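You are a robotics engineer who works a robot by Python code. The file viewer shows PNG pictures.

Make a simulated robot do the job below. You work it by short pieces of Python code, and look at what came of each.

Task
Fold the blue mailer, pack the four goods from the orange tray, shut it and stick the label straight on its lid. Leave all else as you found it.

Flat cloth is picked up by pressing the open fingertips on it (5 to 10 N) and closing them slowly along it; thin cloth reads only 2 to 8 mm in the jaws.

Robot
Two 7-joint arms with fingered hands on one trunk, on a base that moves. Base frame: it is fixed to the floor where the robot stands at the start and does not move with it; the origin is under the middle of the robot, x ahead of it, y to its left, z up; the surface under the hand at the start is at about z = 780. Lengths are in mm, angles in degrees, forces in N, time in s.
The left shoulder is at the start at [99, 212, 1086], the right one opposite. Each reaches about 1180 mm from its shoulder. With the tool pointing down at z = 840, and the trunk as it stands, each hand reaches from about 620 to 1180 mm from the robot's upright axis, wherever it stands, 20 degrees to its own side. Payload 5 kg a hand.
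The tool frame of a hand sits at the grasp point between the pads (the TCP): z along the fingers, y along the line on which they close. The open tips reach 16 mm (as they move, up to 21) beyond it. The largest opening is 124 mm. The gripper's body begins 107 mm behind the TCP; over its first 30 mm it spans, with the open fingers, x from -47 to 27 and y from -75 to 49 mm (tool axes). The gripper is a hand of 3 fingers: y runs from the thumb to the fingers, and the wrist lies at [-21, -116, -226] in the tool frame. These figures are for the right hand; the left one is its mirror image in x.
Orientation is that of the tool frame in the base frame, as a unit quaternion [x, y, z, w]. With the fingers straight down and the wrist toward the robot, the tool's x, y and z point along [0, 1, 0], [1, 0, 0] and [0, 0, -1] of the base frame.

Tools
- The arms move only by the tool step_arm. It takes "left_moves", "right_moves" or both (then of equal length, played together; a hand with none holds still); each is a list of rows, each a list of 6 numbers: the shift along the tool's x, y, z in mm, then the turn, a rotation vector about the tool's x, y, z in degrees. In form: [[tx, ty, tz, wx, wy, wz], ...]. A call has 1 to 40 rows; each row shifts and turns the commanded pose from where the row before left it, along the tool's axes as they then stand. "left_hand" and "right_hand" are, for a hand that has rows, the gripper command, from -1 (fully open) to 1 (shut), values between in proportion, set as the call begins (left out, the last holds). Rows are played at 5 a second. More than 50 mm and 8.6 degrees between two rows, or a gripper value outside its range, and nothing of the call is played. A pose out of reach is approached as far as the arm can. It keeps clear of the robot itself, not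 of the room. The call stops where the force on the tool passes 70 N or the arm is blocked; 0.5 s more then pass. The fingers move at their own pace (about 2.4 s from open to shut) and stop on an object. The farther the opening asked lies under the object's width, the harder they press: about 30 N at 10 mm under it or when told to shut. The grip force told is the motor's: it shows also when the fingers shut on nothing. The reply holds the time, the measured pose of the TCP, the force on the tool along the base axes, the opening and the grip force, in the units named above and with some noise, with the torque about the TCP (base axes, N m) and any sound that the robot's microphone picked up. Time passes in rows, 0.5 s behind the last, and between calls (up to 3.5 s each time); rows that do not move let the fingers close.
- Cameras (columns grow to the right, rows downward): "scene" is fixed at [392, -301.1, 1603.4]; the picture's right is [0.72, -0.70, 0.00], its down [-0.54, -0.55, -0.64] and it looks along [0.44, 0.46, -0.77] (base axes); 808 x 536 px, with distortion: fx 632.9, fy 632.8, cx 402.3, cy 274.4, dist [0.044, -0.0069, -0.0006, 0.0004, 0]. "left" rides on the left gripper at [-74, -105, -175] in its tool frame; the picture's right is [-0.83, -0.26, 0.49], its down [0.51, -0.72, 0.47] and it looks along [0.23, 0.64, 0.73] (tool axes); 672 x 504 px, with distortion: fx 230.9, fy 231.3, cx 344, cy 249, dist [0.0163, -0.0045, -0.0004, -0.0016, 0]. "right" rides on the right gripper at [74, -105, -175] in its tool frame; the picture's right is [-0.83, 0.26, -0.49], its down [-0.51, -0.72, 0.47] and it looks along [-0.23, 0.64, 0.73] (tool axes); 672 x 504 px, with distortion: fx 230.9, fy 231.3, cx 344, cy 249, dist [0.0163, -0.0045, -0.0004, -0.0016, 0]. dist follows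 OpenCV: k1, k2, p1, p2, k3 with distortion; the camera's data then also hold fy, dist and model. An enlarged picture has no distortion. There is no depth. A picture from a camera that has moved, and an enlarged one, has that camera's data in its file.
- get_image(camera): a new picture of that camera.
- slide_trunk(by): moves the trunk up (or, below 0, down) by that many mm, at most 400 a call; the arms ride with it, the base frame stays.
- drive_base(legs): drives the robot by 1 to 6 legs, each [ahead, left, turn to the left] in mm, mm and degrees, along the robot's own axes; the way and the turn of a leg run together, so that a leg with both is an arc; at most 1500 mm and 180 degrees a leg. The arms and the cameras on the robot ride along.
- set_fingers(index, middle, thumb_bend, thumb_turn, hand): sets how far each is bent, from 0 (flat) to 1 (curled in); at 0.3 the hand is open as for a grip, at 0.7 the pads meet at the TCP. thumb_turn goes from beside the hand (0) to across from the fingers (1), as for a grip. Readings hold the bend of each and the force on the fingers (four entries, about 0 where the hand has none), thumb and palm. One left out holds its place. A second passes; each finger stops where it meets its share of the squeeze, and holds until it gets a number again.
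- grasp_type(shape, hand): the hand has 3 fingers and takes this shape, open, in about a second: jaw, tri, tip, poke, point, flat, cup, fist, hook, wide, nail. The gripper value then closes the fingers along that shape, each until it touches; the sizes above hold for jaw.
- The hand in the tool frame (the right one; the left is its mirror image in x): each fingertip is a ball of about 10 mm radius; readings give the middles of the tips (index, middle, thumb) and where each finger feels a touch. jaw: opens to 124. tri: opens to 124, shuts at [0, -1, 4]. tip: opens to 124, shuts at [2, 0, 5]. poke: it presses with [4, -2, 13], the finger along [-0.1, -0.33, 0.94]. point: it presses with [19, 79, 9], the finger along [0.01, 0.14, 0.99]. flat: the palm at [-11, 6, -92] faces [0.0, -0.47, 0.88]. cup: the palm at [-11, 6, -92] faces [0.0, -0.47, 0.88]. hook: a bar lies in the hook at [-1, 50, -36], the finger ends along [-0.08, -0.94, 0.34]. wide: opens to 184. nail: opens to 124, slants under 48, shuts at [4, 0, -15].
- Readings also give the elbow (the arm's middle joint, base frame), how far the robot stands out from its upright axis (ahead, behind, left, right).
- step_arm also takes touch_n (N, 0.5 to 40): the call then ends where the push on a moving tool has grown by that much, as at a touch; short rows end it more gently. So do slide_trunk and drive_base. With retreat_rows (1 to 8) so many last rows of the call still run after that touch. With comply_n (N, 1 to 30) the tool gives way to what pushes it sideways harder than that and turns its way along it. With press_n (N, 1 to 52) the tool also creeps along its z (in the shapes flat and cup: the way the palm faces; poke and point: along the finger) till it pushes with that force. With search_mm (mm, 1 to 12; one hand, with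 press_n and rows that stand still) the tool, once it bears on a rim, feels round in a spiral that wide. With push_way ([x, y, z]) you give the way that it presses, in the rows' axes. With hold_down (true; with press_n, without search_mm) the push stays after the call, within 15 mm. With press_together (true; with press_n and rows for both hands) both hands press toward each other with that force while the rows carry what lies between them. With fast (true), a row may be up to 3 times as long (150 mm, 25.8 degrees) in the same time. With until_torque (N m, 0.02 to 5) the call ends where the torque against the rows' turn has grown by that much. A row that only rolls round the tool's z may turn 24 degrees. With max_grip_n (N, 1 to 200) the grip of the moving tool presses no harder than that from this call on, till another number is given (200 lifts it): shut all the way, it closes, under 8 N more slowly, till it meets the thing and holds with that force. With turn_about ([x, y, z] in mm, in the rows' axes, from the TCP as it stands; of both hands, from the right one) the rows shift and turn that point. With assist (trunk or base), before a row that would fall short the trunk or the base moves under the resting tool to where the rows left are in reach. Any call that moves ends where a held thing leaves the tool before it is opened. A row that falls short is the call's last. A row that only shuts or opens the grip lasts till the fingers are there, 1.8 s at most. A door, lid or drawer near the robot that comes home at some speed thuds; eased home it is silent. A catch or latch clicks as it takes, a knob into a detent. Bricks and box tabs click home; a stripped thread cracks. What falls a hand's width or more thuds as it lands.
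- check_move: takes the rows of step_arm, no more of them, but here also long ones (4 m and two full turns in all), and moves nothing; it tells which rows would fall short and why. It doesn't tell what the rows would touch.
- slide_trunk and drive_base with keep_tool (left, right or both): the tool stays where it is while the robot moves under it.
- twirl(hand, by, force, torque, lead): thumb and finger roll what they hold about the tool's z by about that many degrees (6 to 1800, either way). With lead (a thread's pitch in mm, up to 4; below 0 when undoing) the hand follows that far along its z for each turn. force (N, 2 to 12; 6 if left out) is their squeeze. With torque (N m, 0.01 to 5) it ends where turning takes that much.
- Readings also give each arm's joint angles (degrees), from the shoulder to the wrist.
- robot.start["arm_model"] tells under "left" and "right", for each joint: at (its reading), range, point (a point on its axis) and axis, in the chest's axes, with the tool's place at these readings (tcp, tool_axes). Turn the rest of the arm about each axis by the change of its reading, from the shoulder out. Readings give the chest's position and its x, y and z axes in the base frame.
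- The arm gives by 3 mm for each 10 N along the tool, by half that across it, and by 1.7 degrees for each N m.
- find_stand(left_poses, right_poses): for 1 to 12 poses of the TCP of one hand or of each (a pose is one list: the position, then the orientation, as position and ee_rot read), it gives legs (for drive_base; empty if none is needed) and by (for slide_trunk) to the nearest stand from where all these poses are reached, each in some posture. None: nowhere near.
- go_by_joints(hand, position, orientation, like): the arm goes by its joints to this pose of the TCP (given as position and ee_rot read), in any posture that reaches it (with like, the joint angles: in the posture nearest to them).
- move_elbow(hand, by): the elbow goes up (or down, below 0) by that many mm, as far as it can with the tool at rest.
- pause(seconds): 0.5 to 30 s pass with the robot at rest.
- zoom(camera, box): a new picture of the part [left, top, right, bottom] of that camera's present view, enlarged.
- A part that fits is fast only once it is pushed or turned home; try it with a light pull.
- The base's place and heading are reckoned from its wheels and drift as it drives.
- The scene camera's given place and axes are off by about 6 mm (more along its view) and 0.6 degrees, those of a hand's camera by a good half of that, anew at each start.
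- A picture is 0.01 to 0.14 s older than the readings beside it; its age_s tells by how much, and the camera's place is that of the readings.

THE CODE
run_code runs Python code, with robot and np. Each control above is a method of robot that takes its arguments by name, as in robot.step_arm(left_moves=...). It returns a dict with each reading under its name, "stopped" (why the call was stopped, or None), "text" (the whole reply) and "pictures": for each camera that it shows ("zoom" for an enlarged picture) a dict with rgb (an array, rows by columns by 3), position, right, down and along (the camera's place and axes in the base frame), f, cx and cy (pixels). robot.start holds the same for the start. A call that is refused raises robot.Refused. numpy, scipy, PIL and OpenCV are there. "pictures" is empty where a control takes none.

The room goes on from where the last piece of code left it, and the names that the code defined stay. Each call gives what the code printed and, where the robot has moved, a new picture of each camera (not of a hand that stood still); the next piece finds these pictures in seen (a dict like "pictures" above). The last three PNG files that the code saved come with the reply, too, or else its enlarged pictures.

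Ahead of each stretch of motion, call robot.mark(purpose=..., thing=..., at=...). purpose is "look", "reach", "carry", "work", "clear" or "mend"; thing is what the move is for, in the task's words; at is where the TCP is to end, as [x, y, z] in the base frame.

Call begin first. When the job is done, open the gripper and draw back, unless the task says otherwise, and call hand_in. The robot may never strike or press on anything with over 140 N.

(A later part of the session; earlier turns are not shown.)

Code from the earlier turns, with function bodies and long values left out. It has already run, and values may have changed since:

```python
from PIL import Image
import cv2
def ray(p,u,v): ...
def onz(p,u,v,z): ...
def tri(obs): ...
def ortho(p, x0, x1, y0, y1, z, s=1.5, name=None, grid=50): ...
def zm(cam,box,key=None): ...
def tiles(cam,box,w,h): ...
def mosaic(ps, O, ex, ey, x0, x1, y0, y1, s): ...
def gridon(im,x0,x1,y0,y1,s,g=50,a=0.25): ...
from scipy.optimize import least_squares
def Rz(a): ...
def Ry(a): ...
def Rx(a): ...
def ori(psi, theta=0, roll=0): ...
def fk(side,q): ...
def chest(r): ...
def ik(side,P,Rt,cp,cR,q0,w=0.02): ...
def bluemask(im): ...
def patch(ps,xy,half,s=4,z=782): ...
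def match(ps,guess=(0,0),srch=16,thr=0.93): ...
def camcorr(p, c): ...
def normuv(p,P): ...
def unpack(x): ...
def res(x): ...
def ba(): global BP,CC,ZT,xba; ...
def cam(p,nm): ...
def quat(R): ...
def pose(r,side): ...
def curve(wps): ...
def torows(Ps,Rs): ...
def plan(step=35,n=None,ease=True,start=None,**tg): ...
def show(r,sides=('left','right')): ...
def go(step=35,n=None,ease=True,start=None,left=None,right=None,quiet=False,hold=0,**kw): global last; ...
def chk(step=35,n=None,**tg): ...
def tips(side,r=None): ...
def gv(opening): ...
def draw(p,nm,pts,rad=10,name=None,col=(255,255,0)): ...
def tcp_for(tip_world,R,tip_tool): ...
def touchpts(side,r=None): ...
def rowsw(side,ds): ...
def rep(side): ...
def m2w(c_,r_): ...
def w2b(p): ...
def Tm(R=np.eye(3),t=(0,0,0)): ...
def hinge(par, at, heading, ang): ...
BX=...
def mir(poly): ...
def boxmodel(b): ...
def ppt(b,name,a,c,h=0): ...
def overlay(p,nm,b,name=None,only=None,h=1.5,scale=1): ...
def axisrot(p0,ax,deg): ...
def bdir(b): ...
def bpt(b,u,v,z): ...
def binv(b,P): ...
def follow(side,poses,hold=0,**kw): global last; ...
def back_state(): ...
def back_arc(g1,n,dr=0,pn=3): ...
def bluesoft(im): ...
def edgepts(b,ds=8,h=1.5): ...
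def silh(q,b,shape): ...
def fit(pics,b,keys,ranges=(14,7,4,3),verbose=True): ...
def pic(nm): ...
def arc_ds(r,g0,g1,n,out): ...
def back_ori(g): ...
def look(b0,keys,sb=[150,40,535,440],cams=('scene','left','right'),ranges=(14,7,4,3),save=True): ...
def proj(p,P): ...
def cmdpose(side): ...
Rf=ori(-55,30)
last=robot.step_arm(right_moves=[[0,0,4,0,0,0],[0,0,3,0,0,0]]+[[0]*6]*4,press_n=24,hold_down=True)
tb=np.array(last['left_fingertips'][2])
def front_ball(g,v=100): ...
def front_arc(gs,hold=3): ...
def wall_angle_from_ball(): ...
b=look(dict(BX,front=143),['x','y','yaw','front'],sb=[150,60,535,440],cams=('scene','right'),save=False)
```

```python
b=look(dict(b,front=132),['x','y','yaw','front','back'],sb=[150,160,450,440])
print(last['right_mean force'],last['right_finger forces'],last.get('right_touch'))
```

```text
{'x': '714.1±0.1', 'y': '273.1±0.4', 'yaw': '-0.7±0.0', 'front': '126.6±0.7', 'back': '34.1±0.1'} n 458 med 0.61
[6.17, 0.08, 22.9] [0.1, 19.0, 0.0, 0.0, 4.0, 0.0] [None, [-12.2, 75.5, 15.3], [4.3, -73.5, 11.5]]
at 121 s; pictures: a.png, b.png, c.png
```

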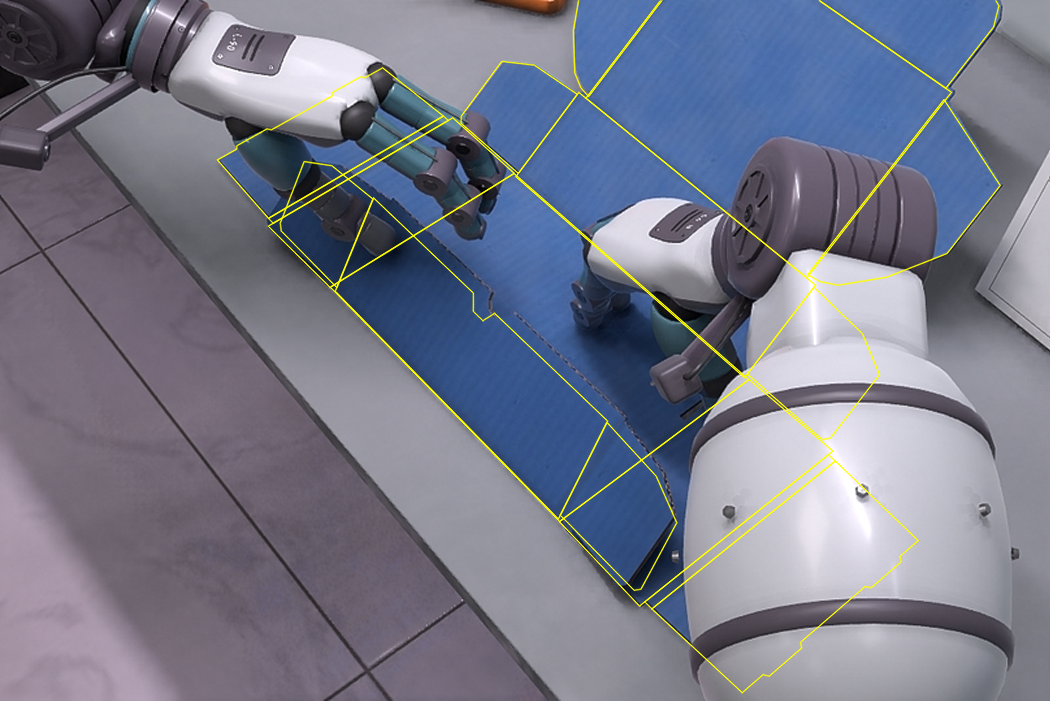

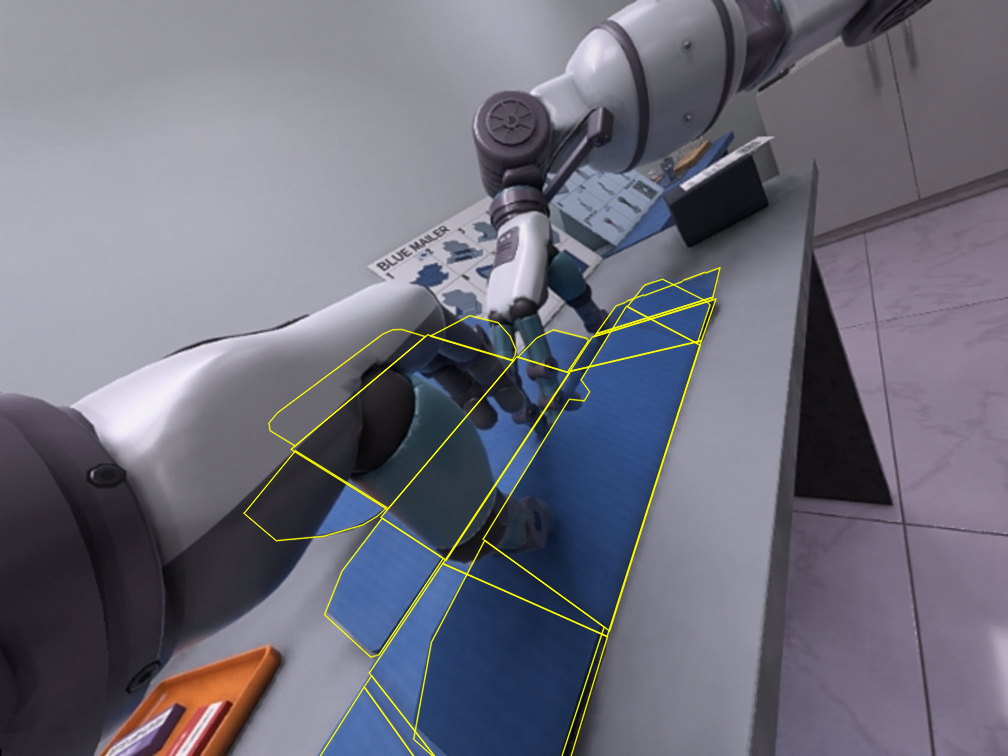

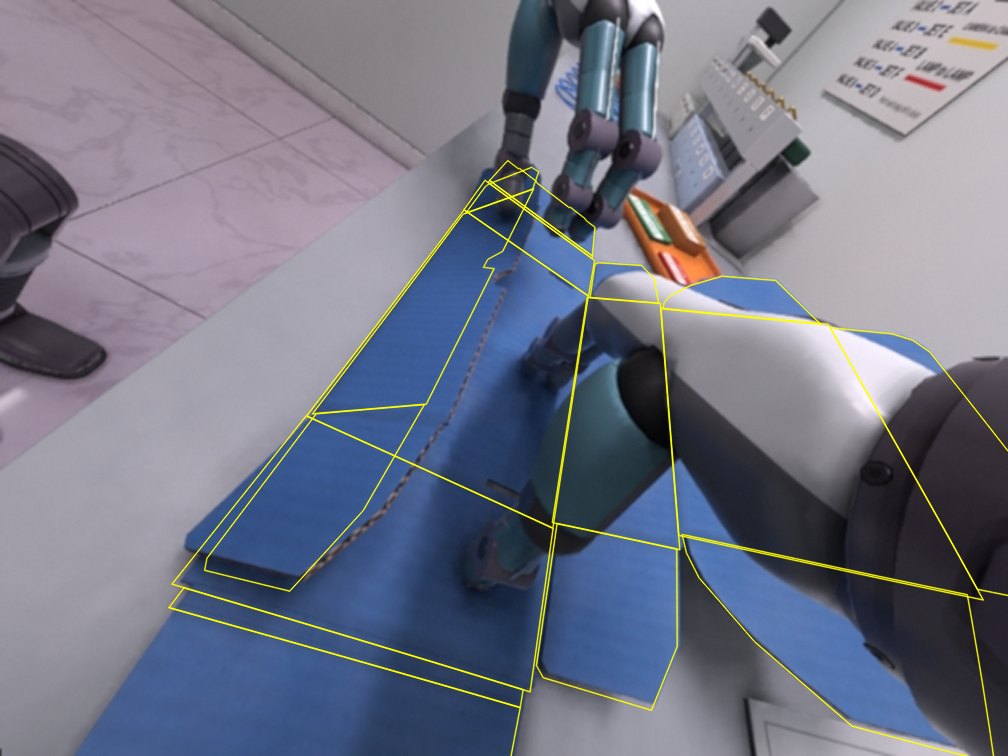

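```python
pA=zm('right',[110,200,340,420],'fr');pB=zm('left',[250,300,450,504],'fl');pC=zm('scene',[290,320,390,410],'fs')
Image.fromarray(pA['rgb']).save('a.png');Image.fromarray(pB['rgb']).save('b.png');Image.fromarray(pC['rgb']).save('c.png')
BX.update(x=b['x'],y=b['y'],yaw=b['yaw']);U,V=bdir(BX)
st=cmdpose('left')
ps_=[(tcp_for(front_ball(g),Rf,tb),Rf) for g in (130,120,110)]
last=robot.step_arm(left_moves=torows([st[0]]+[p[0] for p in ps_],[Rf]*4)+[[0]*6]*3)
b=look(dict(b,front=110),['x','y','yaw','front','back'],sb=[150,160,450,440],save=False);BX.update(x=b['x'],y=b['y'],yaw=b['yaw']);U,V=bdir(BX)
print(wall_angle_from_ball(),last['left_mean force'],last['left_finger forces'])
```

```text
{'x': '713.6±0.1', 'y': '273.4±0.4', 'yaw': '-0.6±0.0', 'front': '106.7±0.5', 'back': '34.2±0.1'} n 488 med 0.75
(np.float64(109.85861091167902), np.float64(60.88080729403161)) [-0.94, 0.1, 1.1] [0.0, 0.0, 0.0, 0.0, 1.5, 0.0]
at 126 s; pictures: scene, left, a.png, b.png, c.png
```

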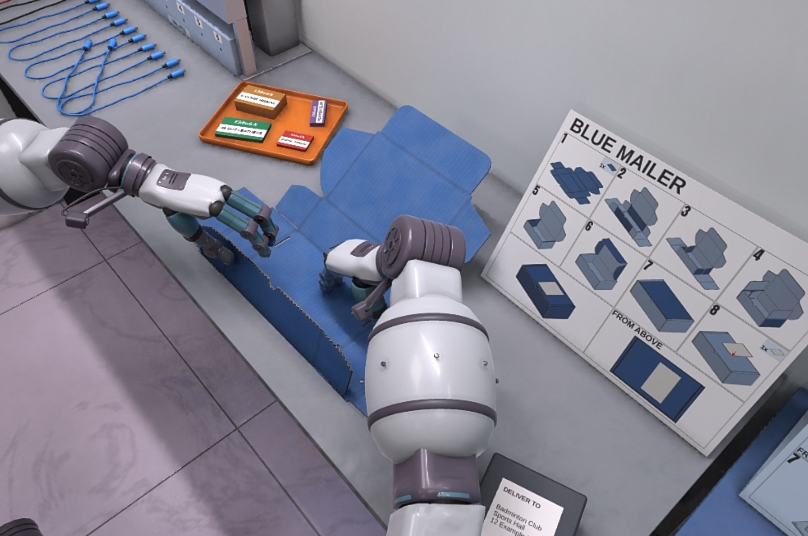

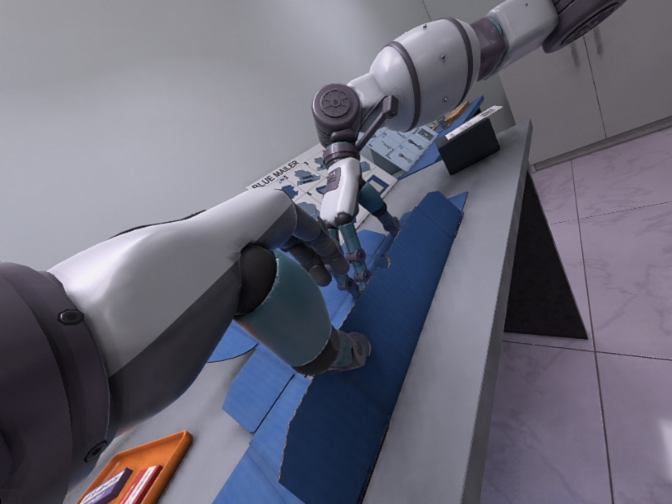

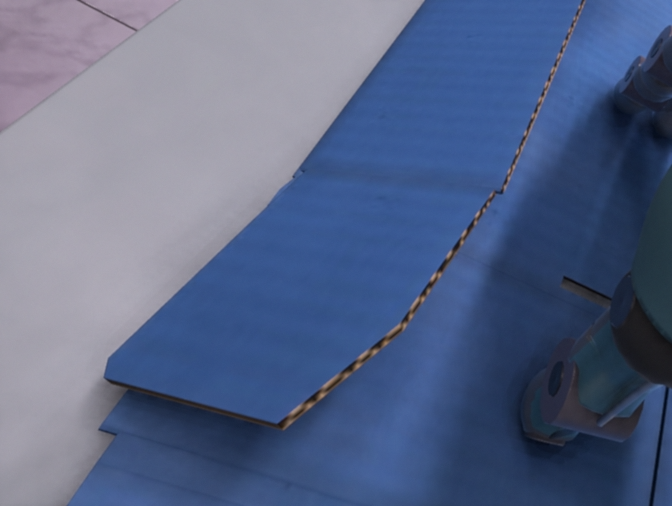

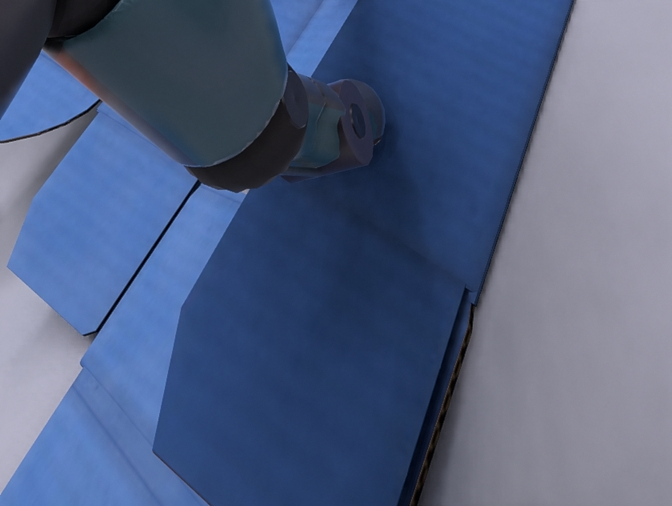

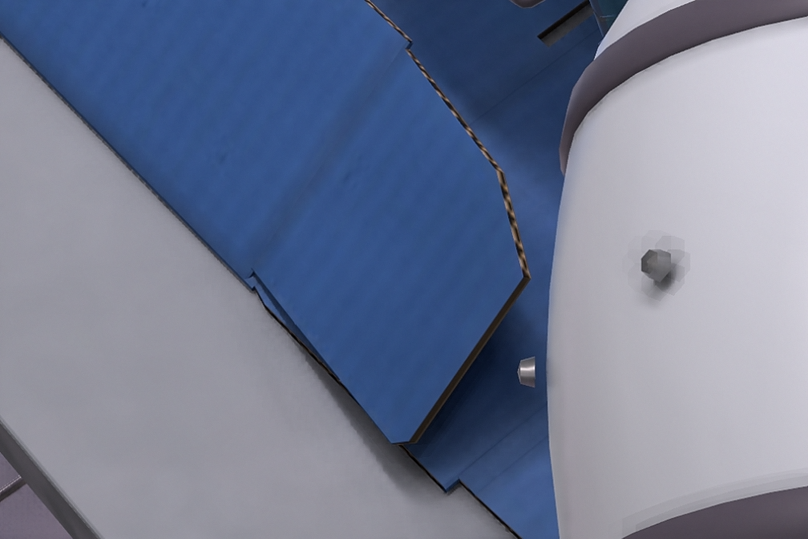

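```python
BX.update(front=89)
def lidpt(g,r_,n_,v):
    c,s=np.cos(np.radians(g)),np.sin(np.radians(g));return bpt(BX,76.8+r_*c-n_*s,v,781.5+r_*s+n_*c)
ti=np.array(last['left_fingertips'][0]);Rb=ori(8,0)
robot.mark(purpose='clear',thing='blue mailer',at=tcp_for(front_ball(78),Rf,tb).tolist())
front_arc([98,86,76],hold=0)
wl=[(pose(last,'left')[0]+[5,25,55],ori(-45,25)),(bpt(BX,90,150,950),ori(-10,8)),(tcp_for(lidpt(33.5,245,5,140),Rb,ti),Rb),(tcp_for(lidpt(33.5,228,-21,138),Rb,ti),Rb)]
Rh=ori(17,0);Ph=bpt(BX,-4,-243,806)
Pr,Rr=pose(last,'right')
wr=[(Pr+[0,-8,16],ori(86,0)),(bpt(BX,8,-185,818),ori(50,0)),(Ph,Rh)]
st={'right':cmdpose('right')}
robot.mark(purpose='reach',thing='blue mailer',at=wl[-1][0].tolist())
go(left=wl,right=wr,start=st,right_hand=gv(113),step=30)
b=look(BX,['x','y','yaw','front','back'],sb=[150,60,535,440])
```

```text
t 131.4 stopped: None
left [955.4 411.7 893.6] y [0.99, 0.14, -0.01] z [-0.01, 0.0, -1.0] F [0.7, 0.2, -0.4] open 58.0 ff [0.1, 0.0, 0.1, 0.0, 0.1, 0.1] q [105.0, 26.0, -50.0, 81.0, 36.0, -90.0, 44.0]
    tips [[995.2, 408.9, 888.4], [992.1, 431.7, 889.1], [915.5, 406.4, 889.9]] bend [0.51, 0.51, 0.52, 1.0]
right [708.7  31.6 813.5] y [0.95, 0.31, -0.03] z [-0.02, -0.03, -1.0] F [0.3, -0.9, 0.3] open 115.4 ff [0.0, 0.0, 0.0, 0.0, 0.0, 0.0] q [101.0, 64.0, -66.0, 121.0, 58.0, -69.0, 39.0]
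    tips [[765.4, 57.6, 804.4], [777.2, 36.1, 806.9], [643.8, 10.7, 811.6]] bend [0.34, 0.34, 0.33, 0.98]
  > left joints allow a turn about the tool's z of: [120.0, -110.0]
  > right joints allow a turn about the tool's z of: [130.0, -210.0]
{'x': '714.8±0.1', 'y': '272.4±0.2', 'yaw': '-0.6±0.0', 'front': '174.1±7.3', 'back': '33.9±0.1'} n 418 med 0.57
at 131 s; pictures: scene, right, left, a.png, b.png, c.png
```

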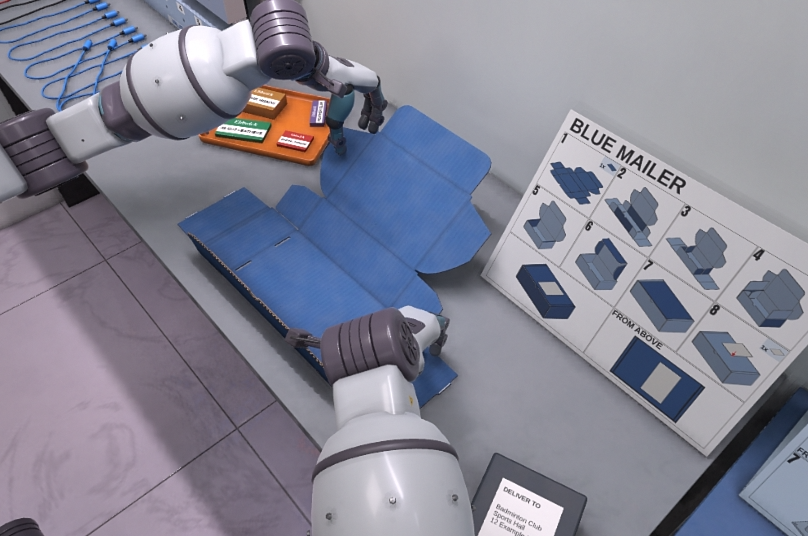

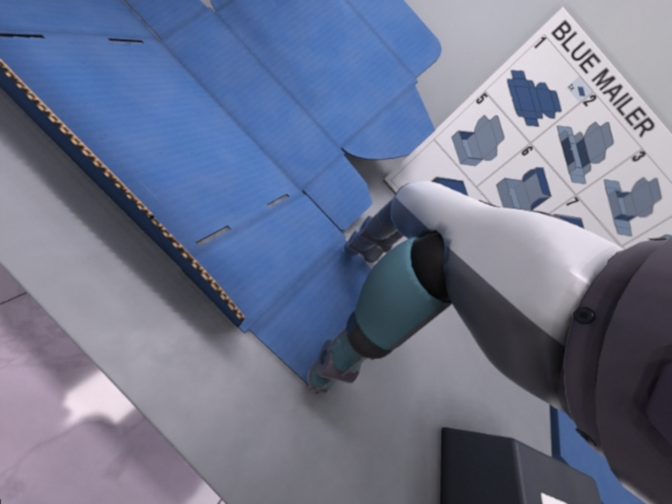

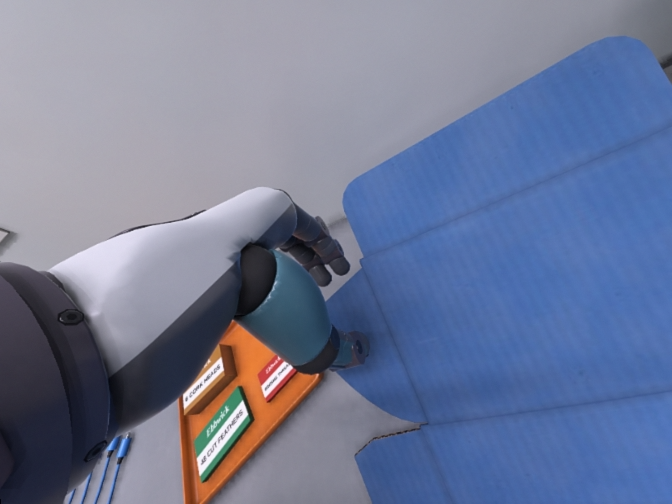

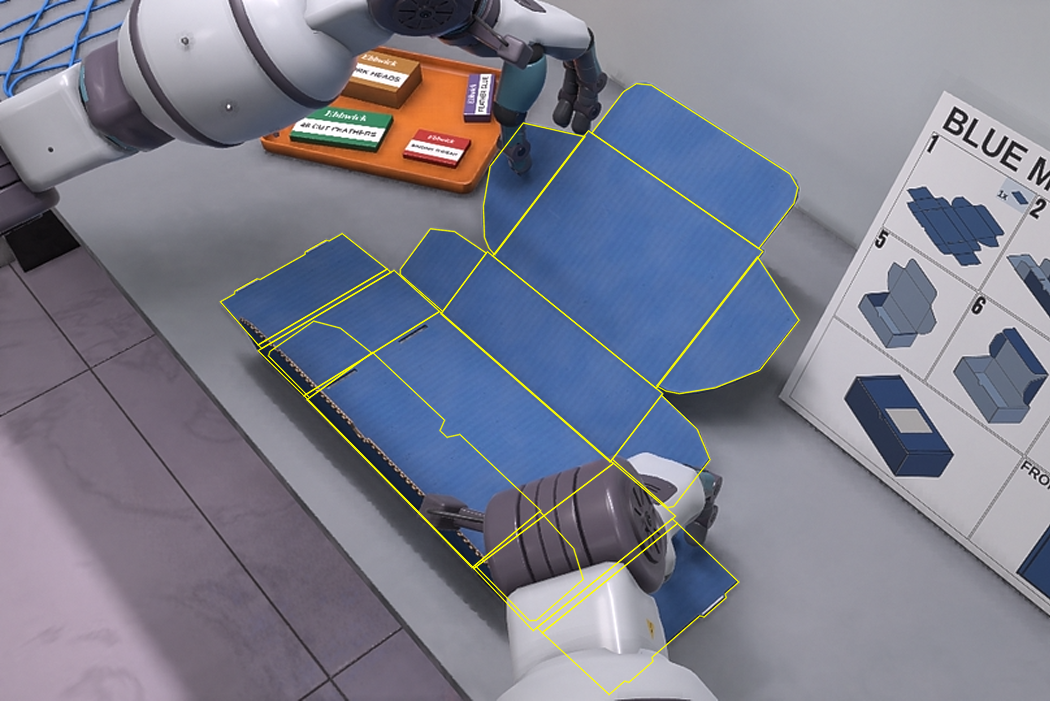

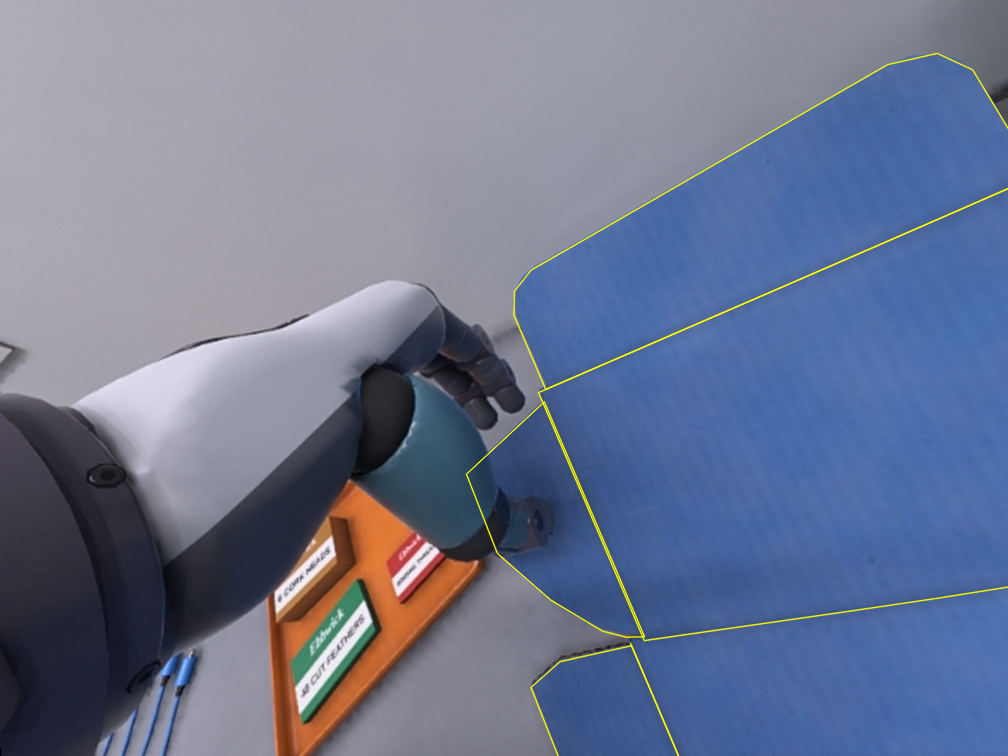

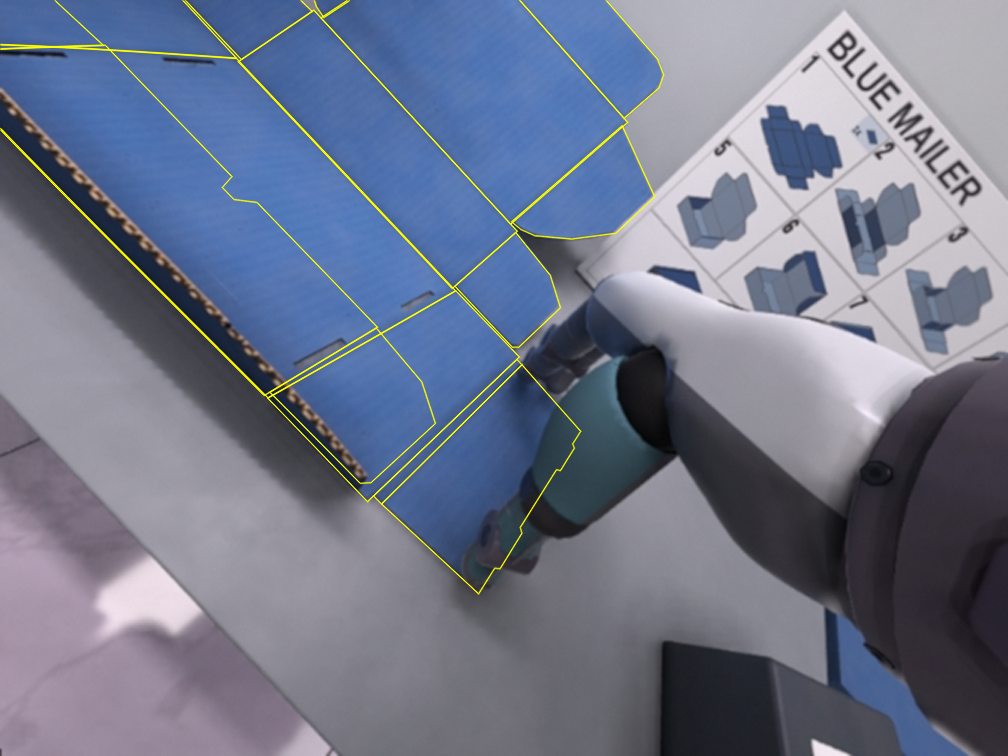

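```python
def tanpix(im):
    f=im.astype(np.float32);r_,g_,b_=f[...,0],f[...,1],f[...,2]
    m=(r_>b_+12)&(r_>g_+5)&(g_>b_-2)&(r_<g_*1.55)&(r_>45)
    nb=cv2.dilate((bluesoft(im)>0.5).astype(np.uint8),np.ones((9,9),np.uint8))>0
    v,u=np.where(m&nb);return np.stack([u,v],1).astype(float)
def segs(b,names):
    M=boxmodel(b);out=[]
    for k in names:
        T,poly=M[k]
        for i in range(len(poly)):
            a=np.array(poly[i],float);c=np.array(poly[(i+1)%len(poly)],float)
            if a[0]==0 and c[0]==0: continue
            n=max(1,int(np.linalg.norm(c-a)/40))
            for j in range(n): out.append([(T@np.r_[a+(c-a)*t/n,0,1])[:3] for t in (j,j+1)])
    return np.array(out)
def fit_tan(pics,b,keys,names,gate=(15,6,3)):
    b=dict(b);D=[]
    for p,nm in pics:
        t=tanpix(p['rgb']);t=t[np.random.permutation(len(t))[:500]];D.append((cam(p,nm),t))
    def dist(bb,sel=None):
        S=segs(bb,names);o=[]
        for j,(q,t) in enumerate(D):
            if sel is not None: t=t[sel[j]]
            A=proj(q,S[:,0]);B=proj(q,S[:,1]);ok=(np.abs(A).max(1)<5000)&(np.abs(B).max(1)<5000)
            if not ok.any() or not len(t): o.append(np.zeros(len(t))+99);continue
            A=A[ok];B=B[ok];sc=q['f']/((S[ok].mean(1)-q['position'])@q['along'])
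            d=B-A;s=np.clip(((t[:,None]-A)*d).sum(2)/((d*d).sum(1)+1e-9),0,1)
            o.append((np.linalg.norm(t[:,None]-A-s[...,None]*d,axis=2)/sc).min(1))
        return o
    for g in gate:
        sel=[d<g for d in dist(b)];x0=np.array([b[k] for k in keys],float)
        s=least_squares(lambda x:np.concatenate(dist(dict(b,**dict(zip(keys,x))),sel)+[(x-x0)*0.05]),x0,loss='cauchy',f_scale=max(1.5,g/4))
        b.update(dict(zip(keys,s.x.tolist())))
    print('tan',{k:round(b[k],1) for k in keys},[int(x.sum()) for x in sel],np.median(np.abs(s.fun)).round(2));return b
BX.update(x=b['x'],y=b['y'],yaw=b['yaw']);U,V=bdir(BX)
ps=[(zm('scene',[170,200,340,390]),'scene'),(pic('right'),'right')]
b=fit_tan(ps,BX,['front','eFL','eFR'],['front','eFL','eFR'])
robot.mark(purpose='work',thing='blue mailer',at=bpt(BX,2,-240,797).tolist())
go(right=[(bpt(BX,2,-240,798.5),ori(15,0))],step=8,quiet=True)
last=robot.step_arm(right_moves=[[0,0,3,0,0,0],[0,0,3,0,0,0]]+[[0]*6]*3,press_n=28,hold_down=True);rep('right')
```

```text
tan {'front': 82.8, 'eFL': -1.4, 'eFR': -1.1} [500, 500] 0.64
t 134.0 stopped: None
right [714.4  32.2 795. ] y [0.97, 0.26, 0.02] z [0.02, 0.0, -1.0] F [-2.2, -1.5, 27.4] open 113.0 ff [0.2, 16.4, 0.0, 0.0, 10.6, 0.0] q [98.0, 64.0, -66.0, 121.0, 54.0, -66.0, 43.0]
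    tips [[775.7, 56.7, 789.4], [782.3, 33.4, 792.8], [649.2, 13.5, 790.8]] bend [0.33, 0.34, 0.34, 0.98]
  > right joints allow a turn about the tool's z of: [120.0, -210.0]
touch tool [[7.7, 65.6, 14.8], [-10.7, 66.6, 14.6], [0.5, -71.4, 12.3]] world [[776.2, 56.4, 781.7], [781.8, 38.9, 781.9], [645.5, 14.5, 781.1]] mean [-2.57, -1.1, 26.52] tips [[8.0, 65.4, 7.0], [-16.2, 65.9, 3.7], [-1.4, -67.9, 2.7]]
at 134 s; pictures: scene, right, 344_zoom.png
```

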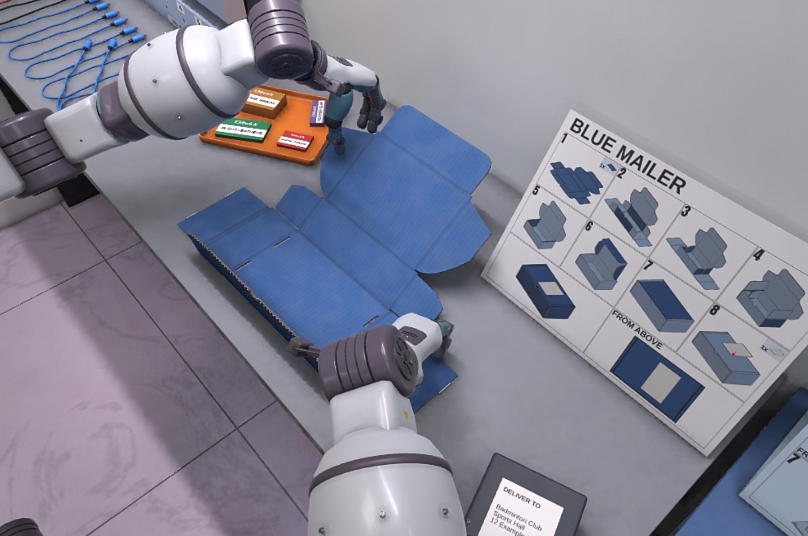

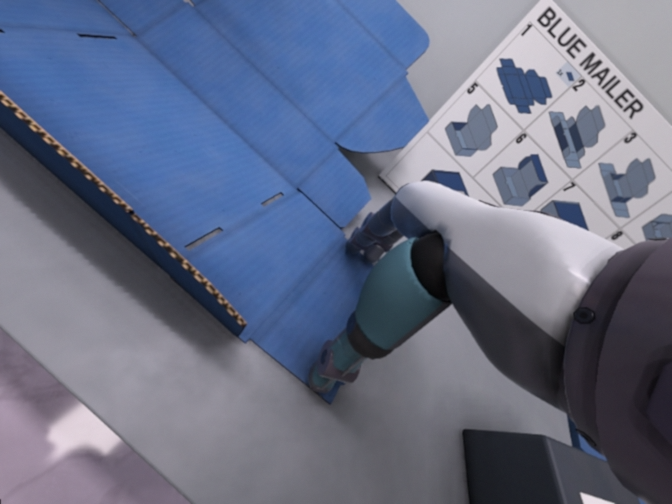

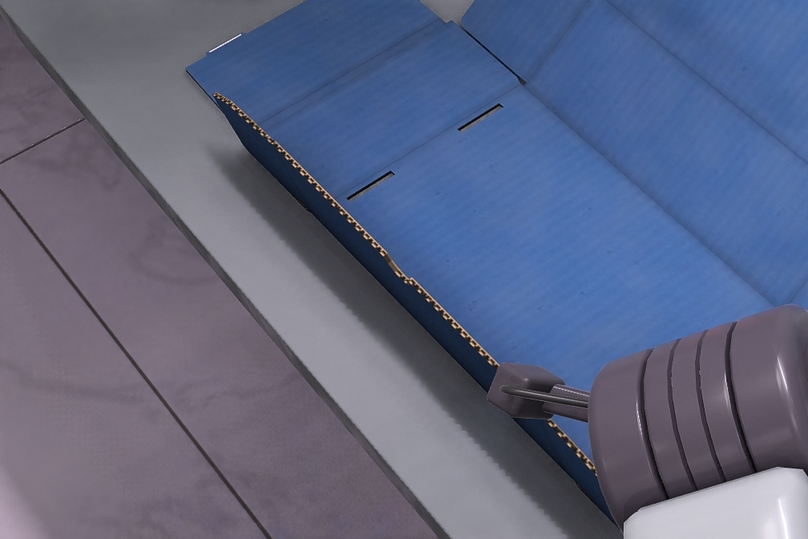

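```python
BX.update(front=82.8)
def bo(g): return ori(8-26*np.clip((g-85)/45,0,1),0,-10*np.clip((g-40)/40,0,1))
pts=[(34,210,-21),(36,192,-20),(42,183,-17),(50,176,-14),(60,170,-12),(70,165,-11.5),(80,162,-11.5),(90,160,-11.5),(100,160,-11.5),(109,160,-11.5),(117,160,-11.5),(124,160,-11.5),(130,160,-11.5),(134,160,-11.5)]
ps_=[(tcp_for(lidpt(g,r_,n_,136),bo(g),ti),bo(g)) for g,r_,n_ in pts]
P,R=pose(last,'left');print(robot.check_move(left_moves=torows([P]+[p[0] for p in ps_],[R]+[p[1] for p in ps_]))['text'])
robot.mark(purpose='work',thing='blue mailer',at=ps_[-1][0].tolist())
follow('left',ps_,hold=3);rep('left')
b=look(dict(BX,back=130,lid=8,dL=5),['x','y','yaw','back','lid','dL'],sb=[120,90,480,440])
```

```text
every row is in reach
left fingertips at the last pose, as now bent (base frame): [[692.0, 407.0, 902.0], [698.0, 429.0, 898.0], [619.0, 439.0, 901.0]]
t 138.5 stopped: None
left [658.9 427.1 904. ] y [0.95, -0.31, 0.0] z [-0.05, -0.16, -0.99] F [1.2, -0.4, -0.1] open 57.9 ff [0.8, 0.0, 0.0, 0.0, 0.0, 0.0] q [84.0, 49.0, -33.0, 127.0, 62.0, -89.0, 42.0]
    tips [[692.6, 407.6, 901.4], [700.3, 428.2, 897.3], [620.5, 439.0, 900.0]] bend [0.52, 0.51, 0.52, 1.0]
  > left joints allow a turn about the tool's z of: [210.0, -120.0]
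touch tool [[-10.6, 32.3, 11.0], None, None] world [[685.9, 405.5, 895.0]] mean [0.75, 0.1, 0.35] tips [[-7.7, 38.0, 4.0], [14.7, 39.1, 4.3], [0.3, -40.2, 4.0]]
{'x': '714.2±0.1', 'y': '272.7±0.4', 'yaw': '-0.5±0.0', 'back': '125.1±0.1', 'lid': '11.2±0.2', 'dL': '7.0±0.5'} n 568 med 0.94
at 138 s; pictures: scene, left, a.png, b.png, c.png
```

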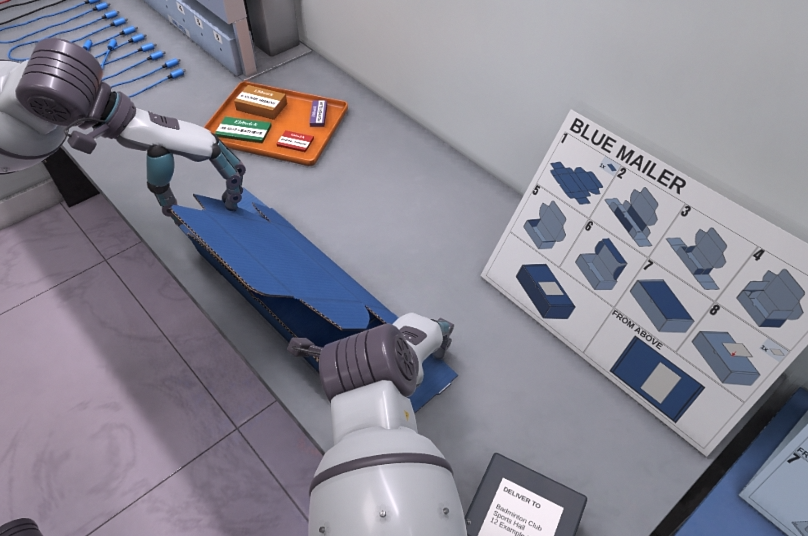

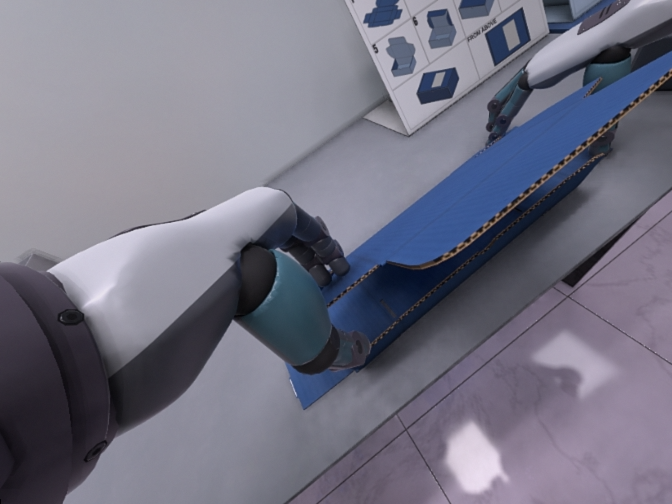

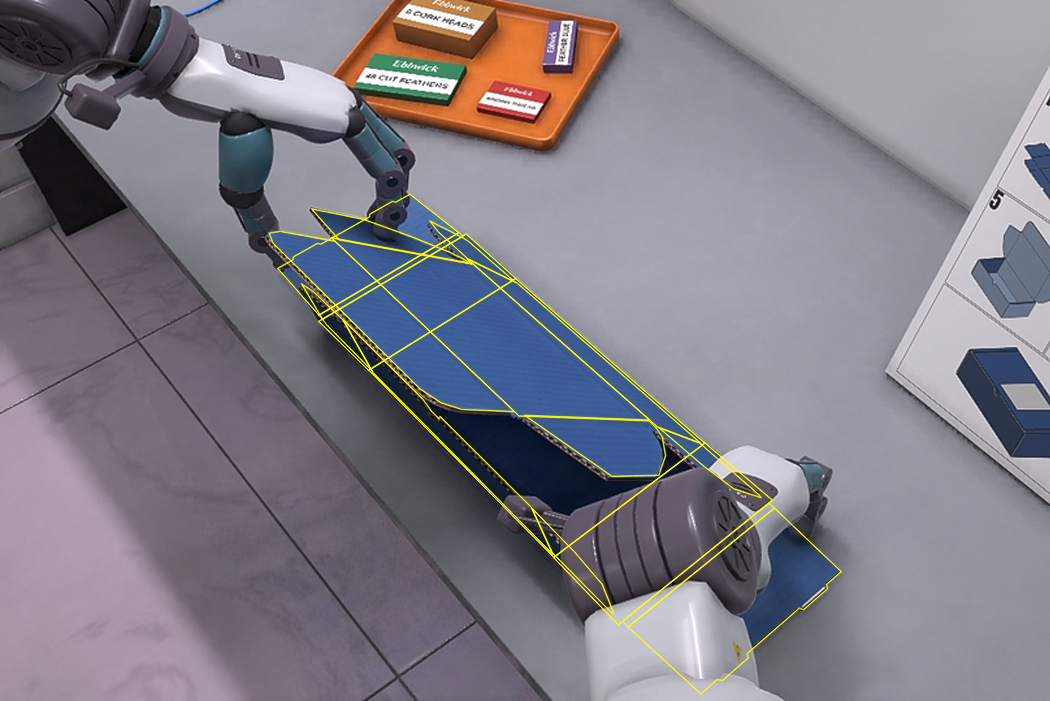

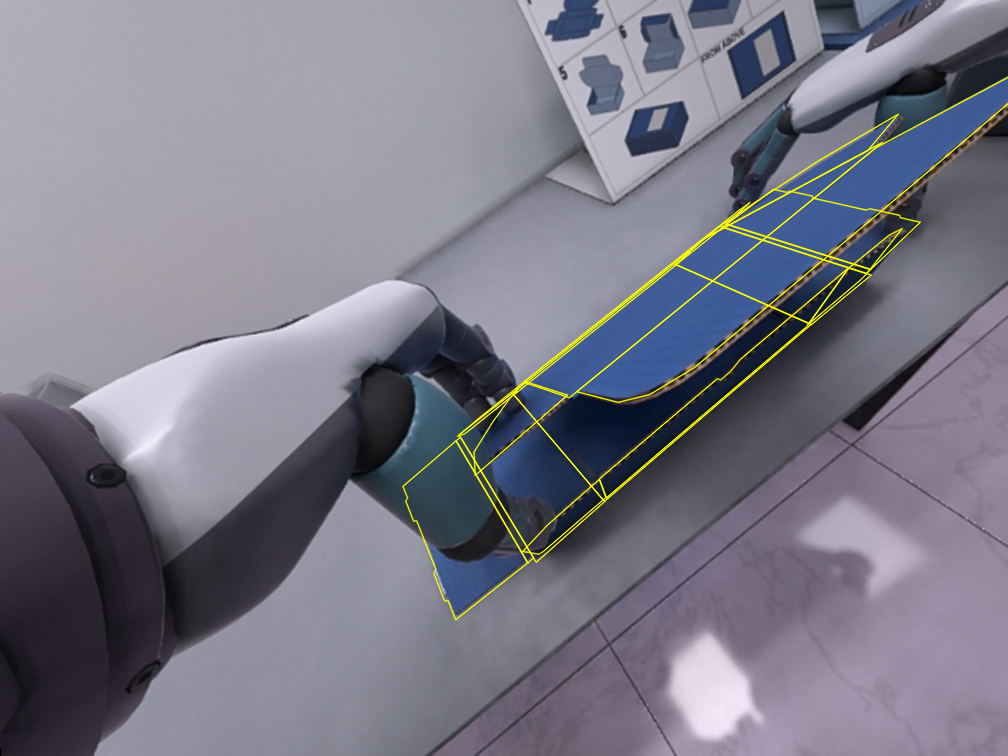

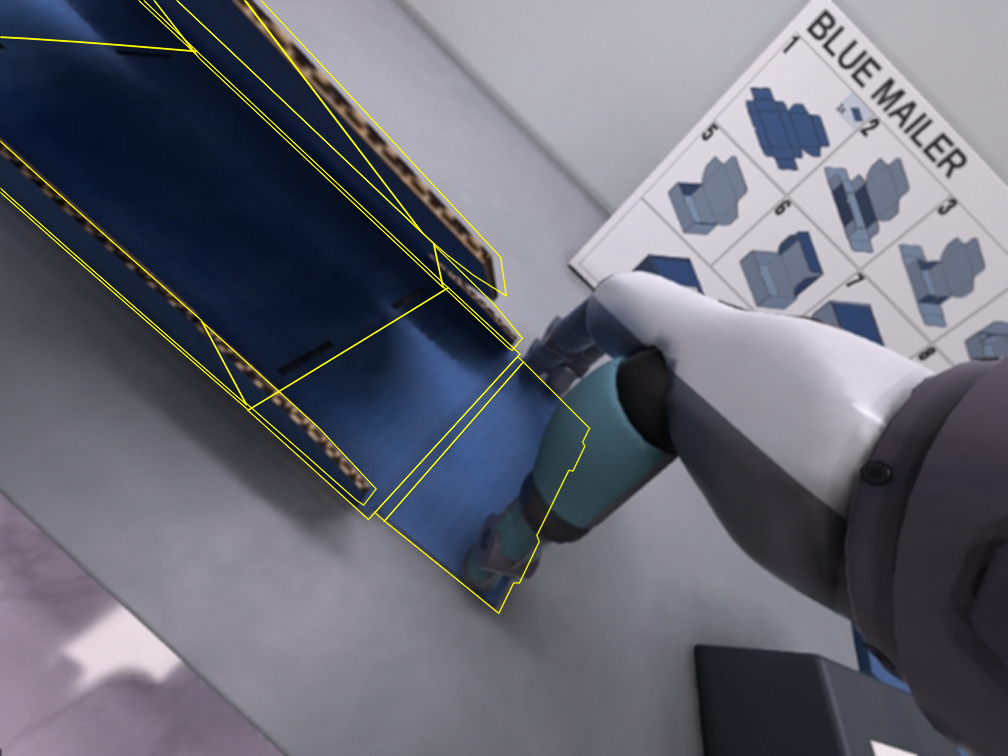

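```python
ps_=[(tcp_for(lidpt(g,157,-11.5,136),bo(g),ti),bo(g)) for g in (138,141,143.5)]
follow('left',ps_,hold=4);rep('left')
b=look(dict(b,back=133,lid=13,dL=9),['x','y','yaw','back','lid','dL'],sb=[120,90,480,440])
```

```text
t 140.3 stopped: None
left [638.6 430.8 888.3] y [0.95, -0.31, 0.0] z [-0.05, -0.16, -0.99] F [1.3, 0.4, 0.9] open 57.4 ff [1.8, 0.0, 0.1, 0.0, 0.1, 0.0] q [81.0, 51.0, -32.0, 130.0, 61.0, -87.0, 43.0]
    tips [[671.4, 410.9, 885.2], [680.1, 431.9, 881.7], [600.2, 442.7, 884.2]] bend [0.52, 0.51, 0.52, 1.0]
  > left joints allow a turn about the tool's z of: [220.0, -120.0]
touch tool [[-13.2, 38.9, 16.8], None, None] world [[670.8, 403.8, 874.1]] mean [1.78, -0.41, 1.6] tips [[-8.3, 37.3, 4.7], [14.7, 39.1, 4.3], [0.3, -40.2, 4.0]]
{'x': '714.3±0.1', 'y': '272.6±0.4', 'yaw': '-0.5±0.1', 'back': '134.9±0.1', 'lid': '11.9±0.2', 'dL': '6.5±0.7'} n 487 med 0.99
at 140 s; pictures: scene, left, a.png, b.png, c.png
```

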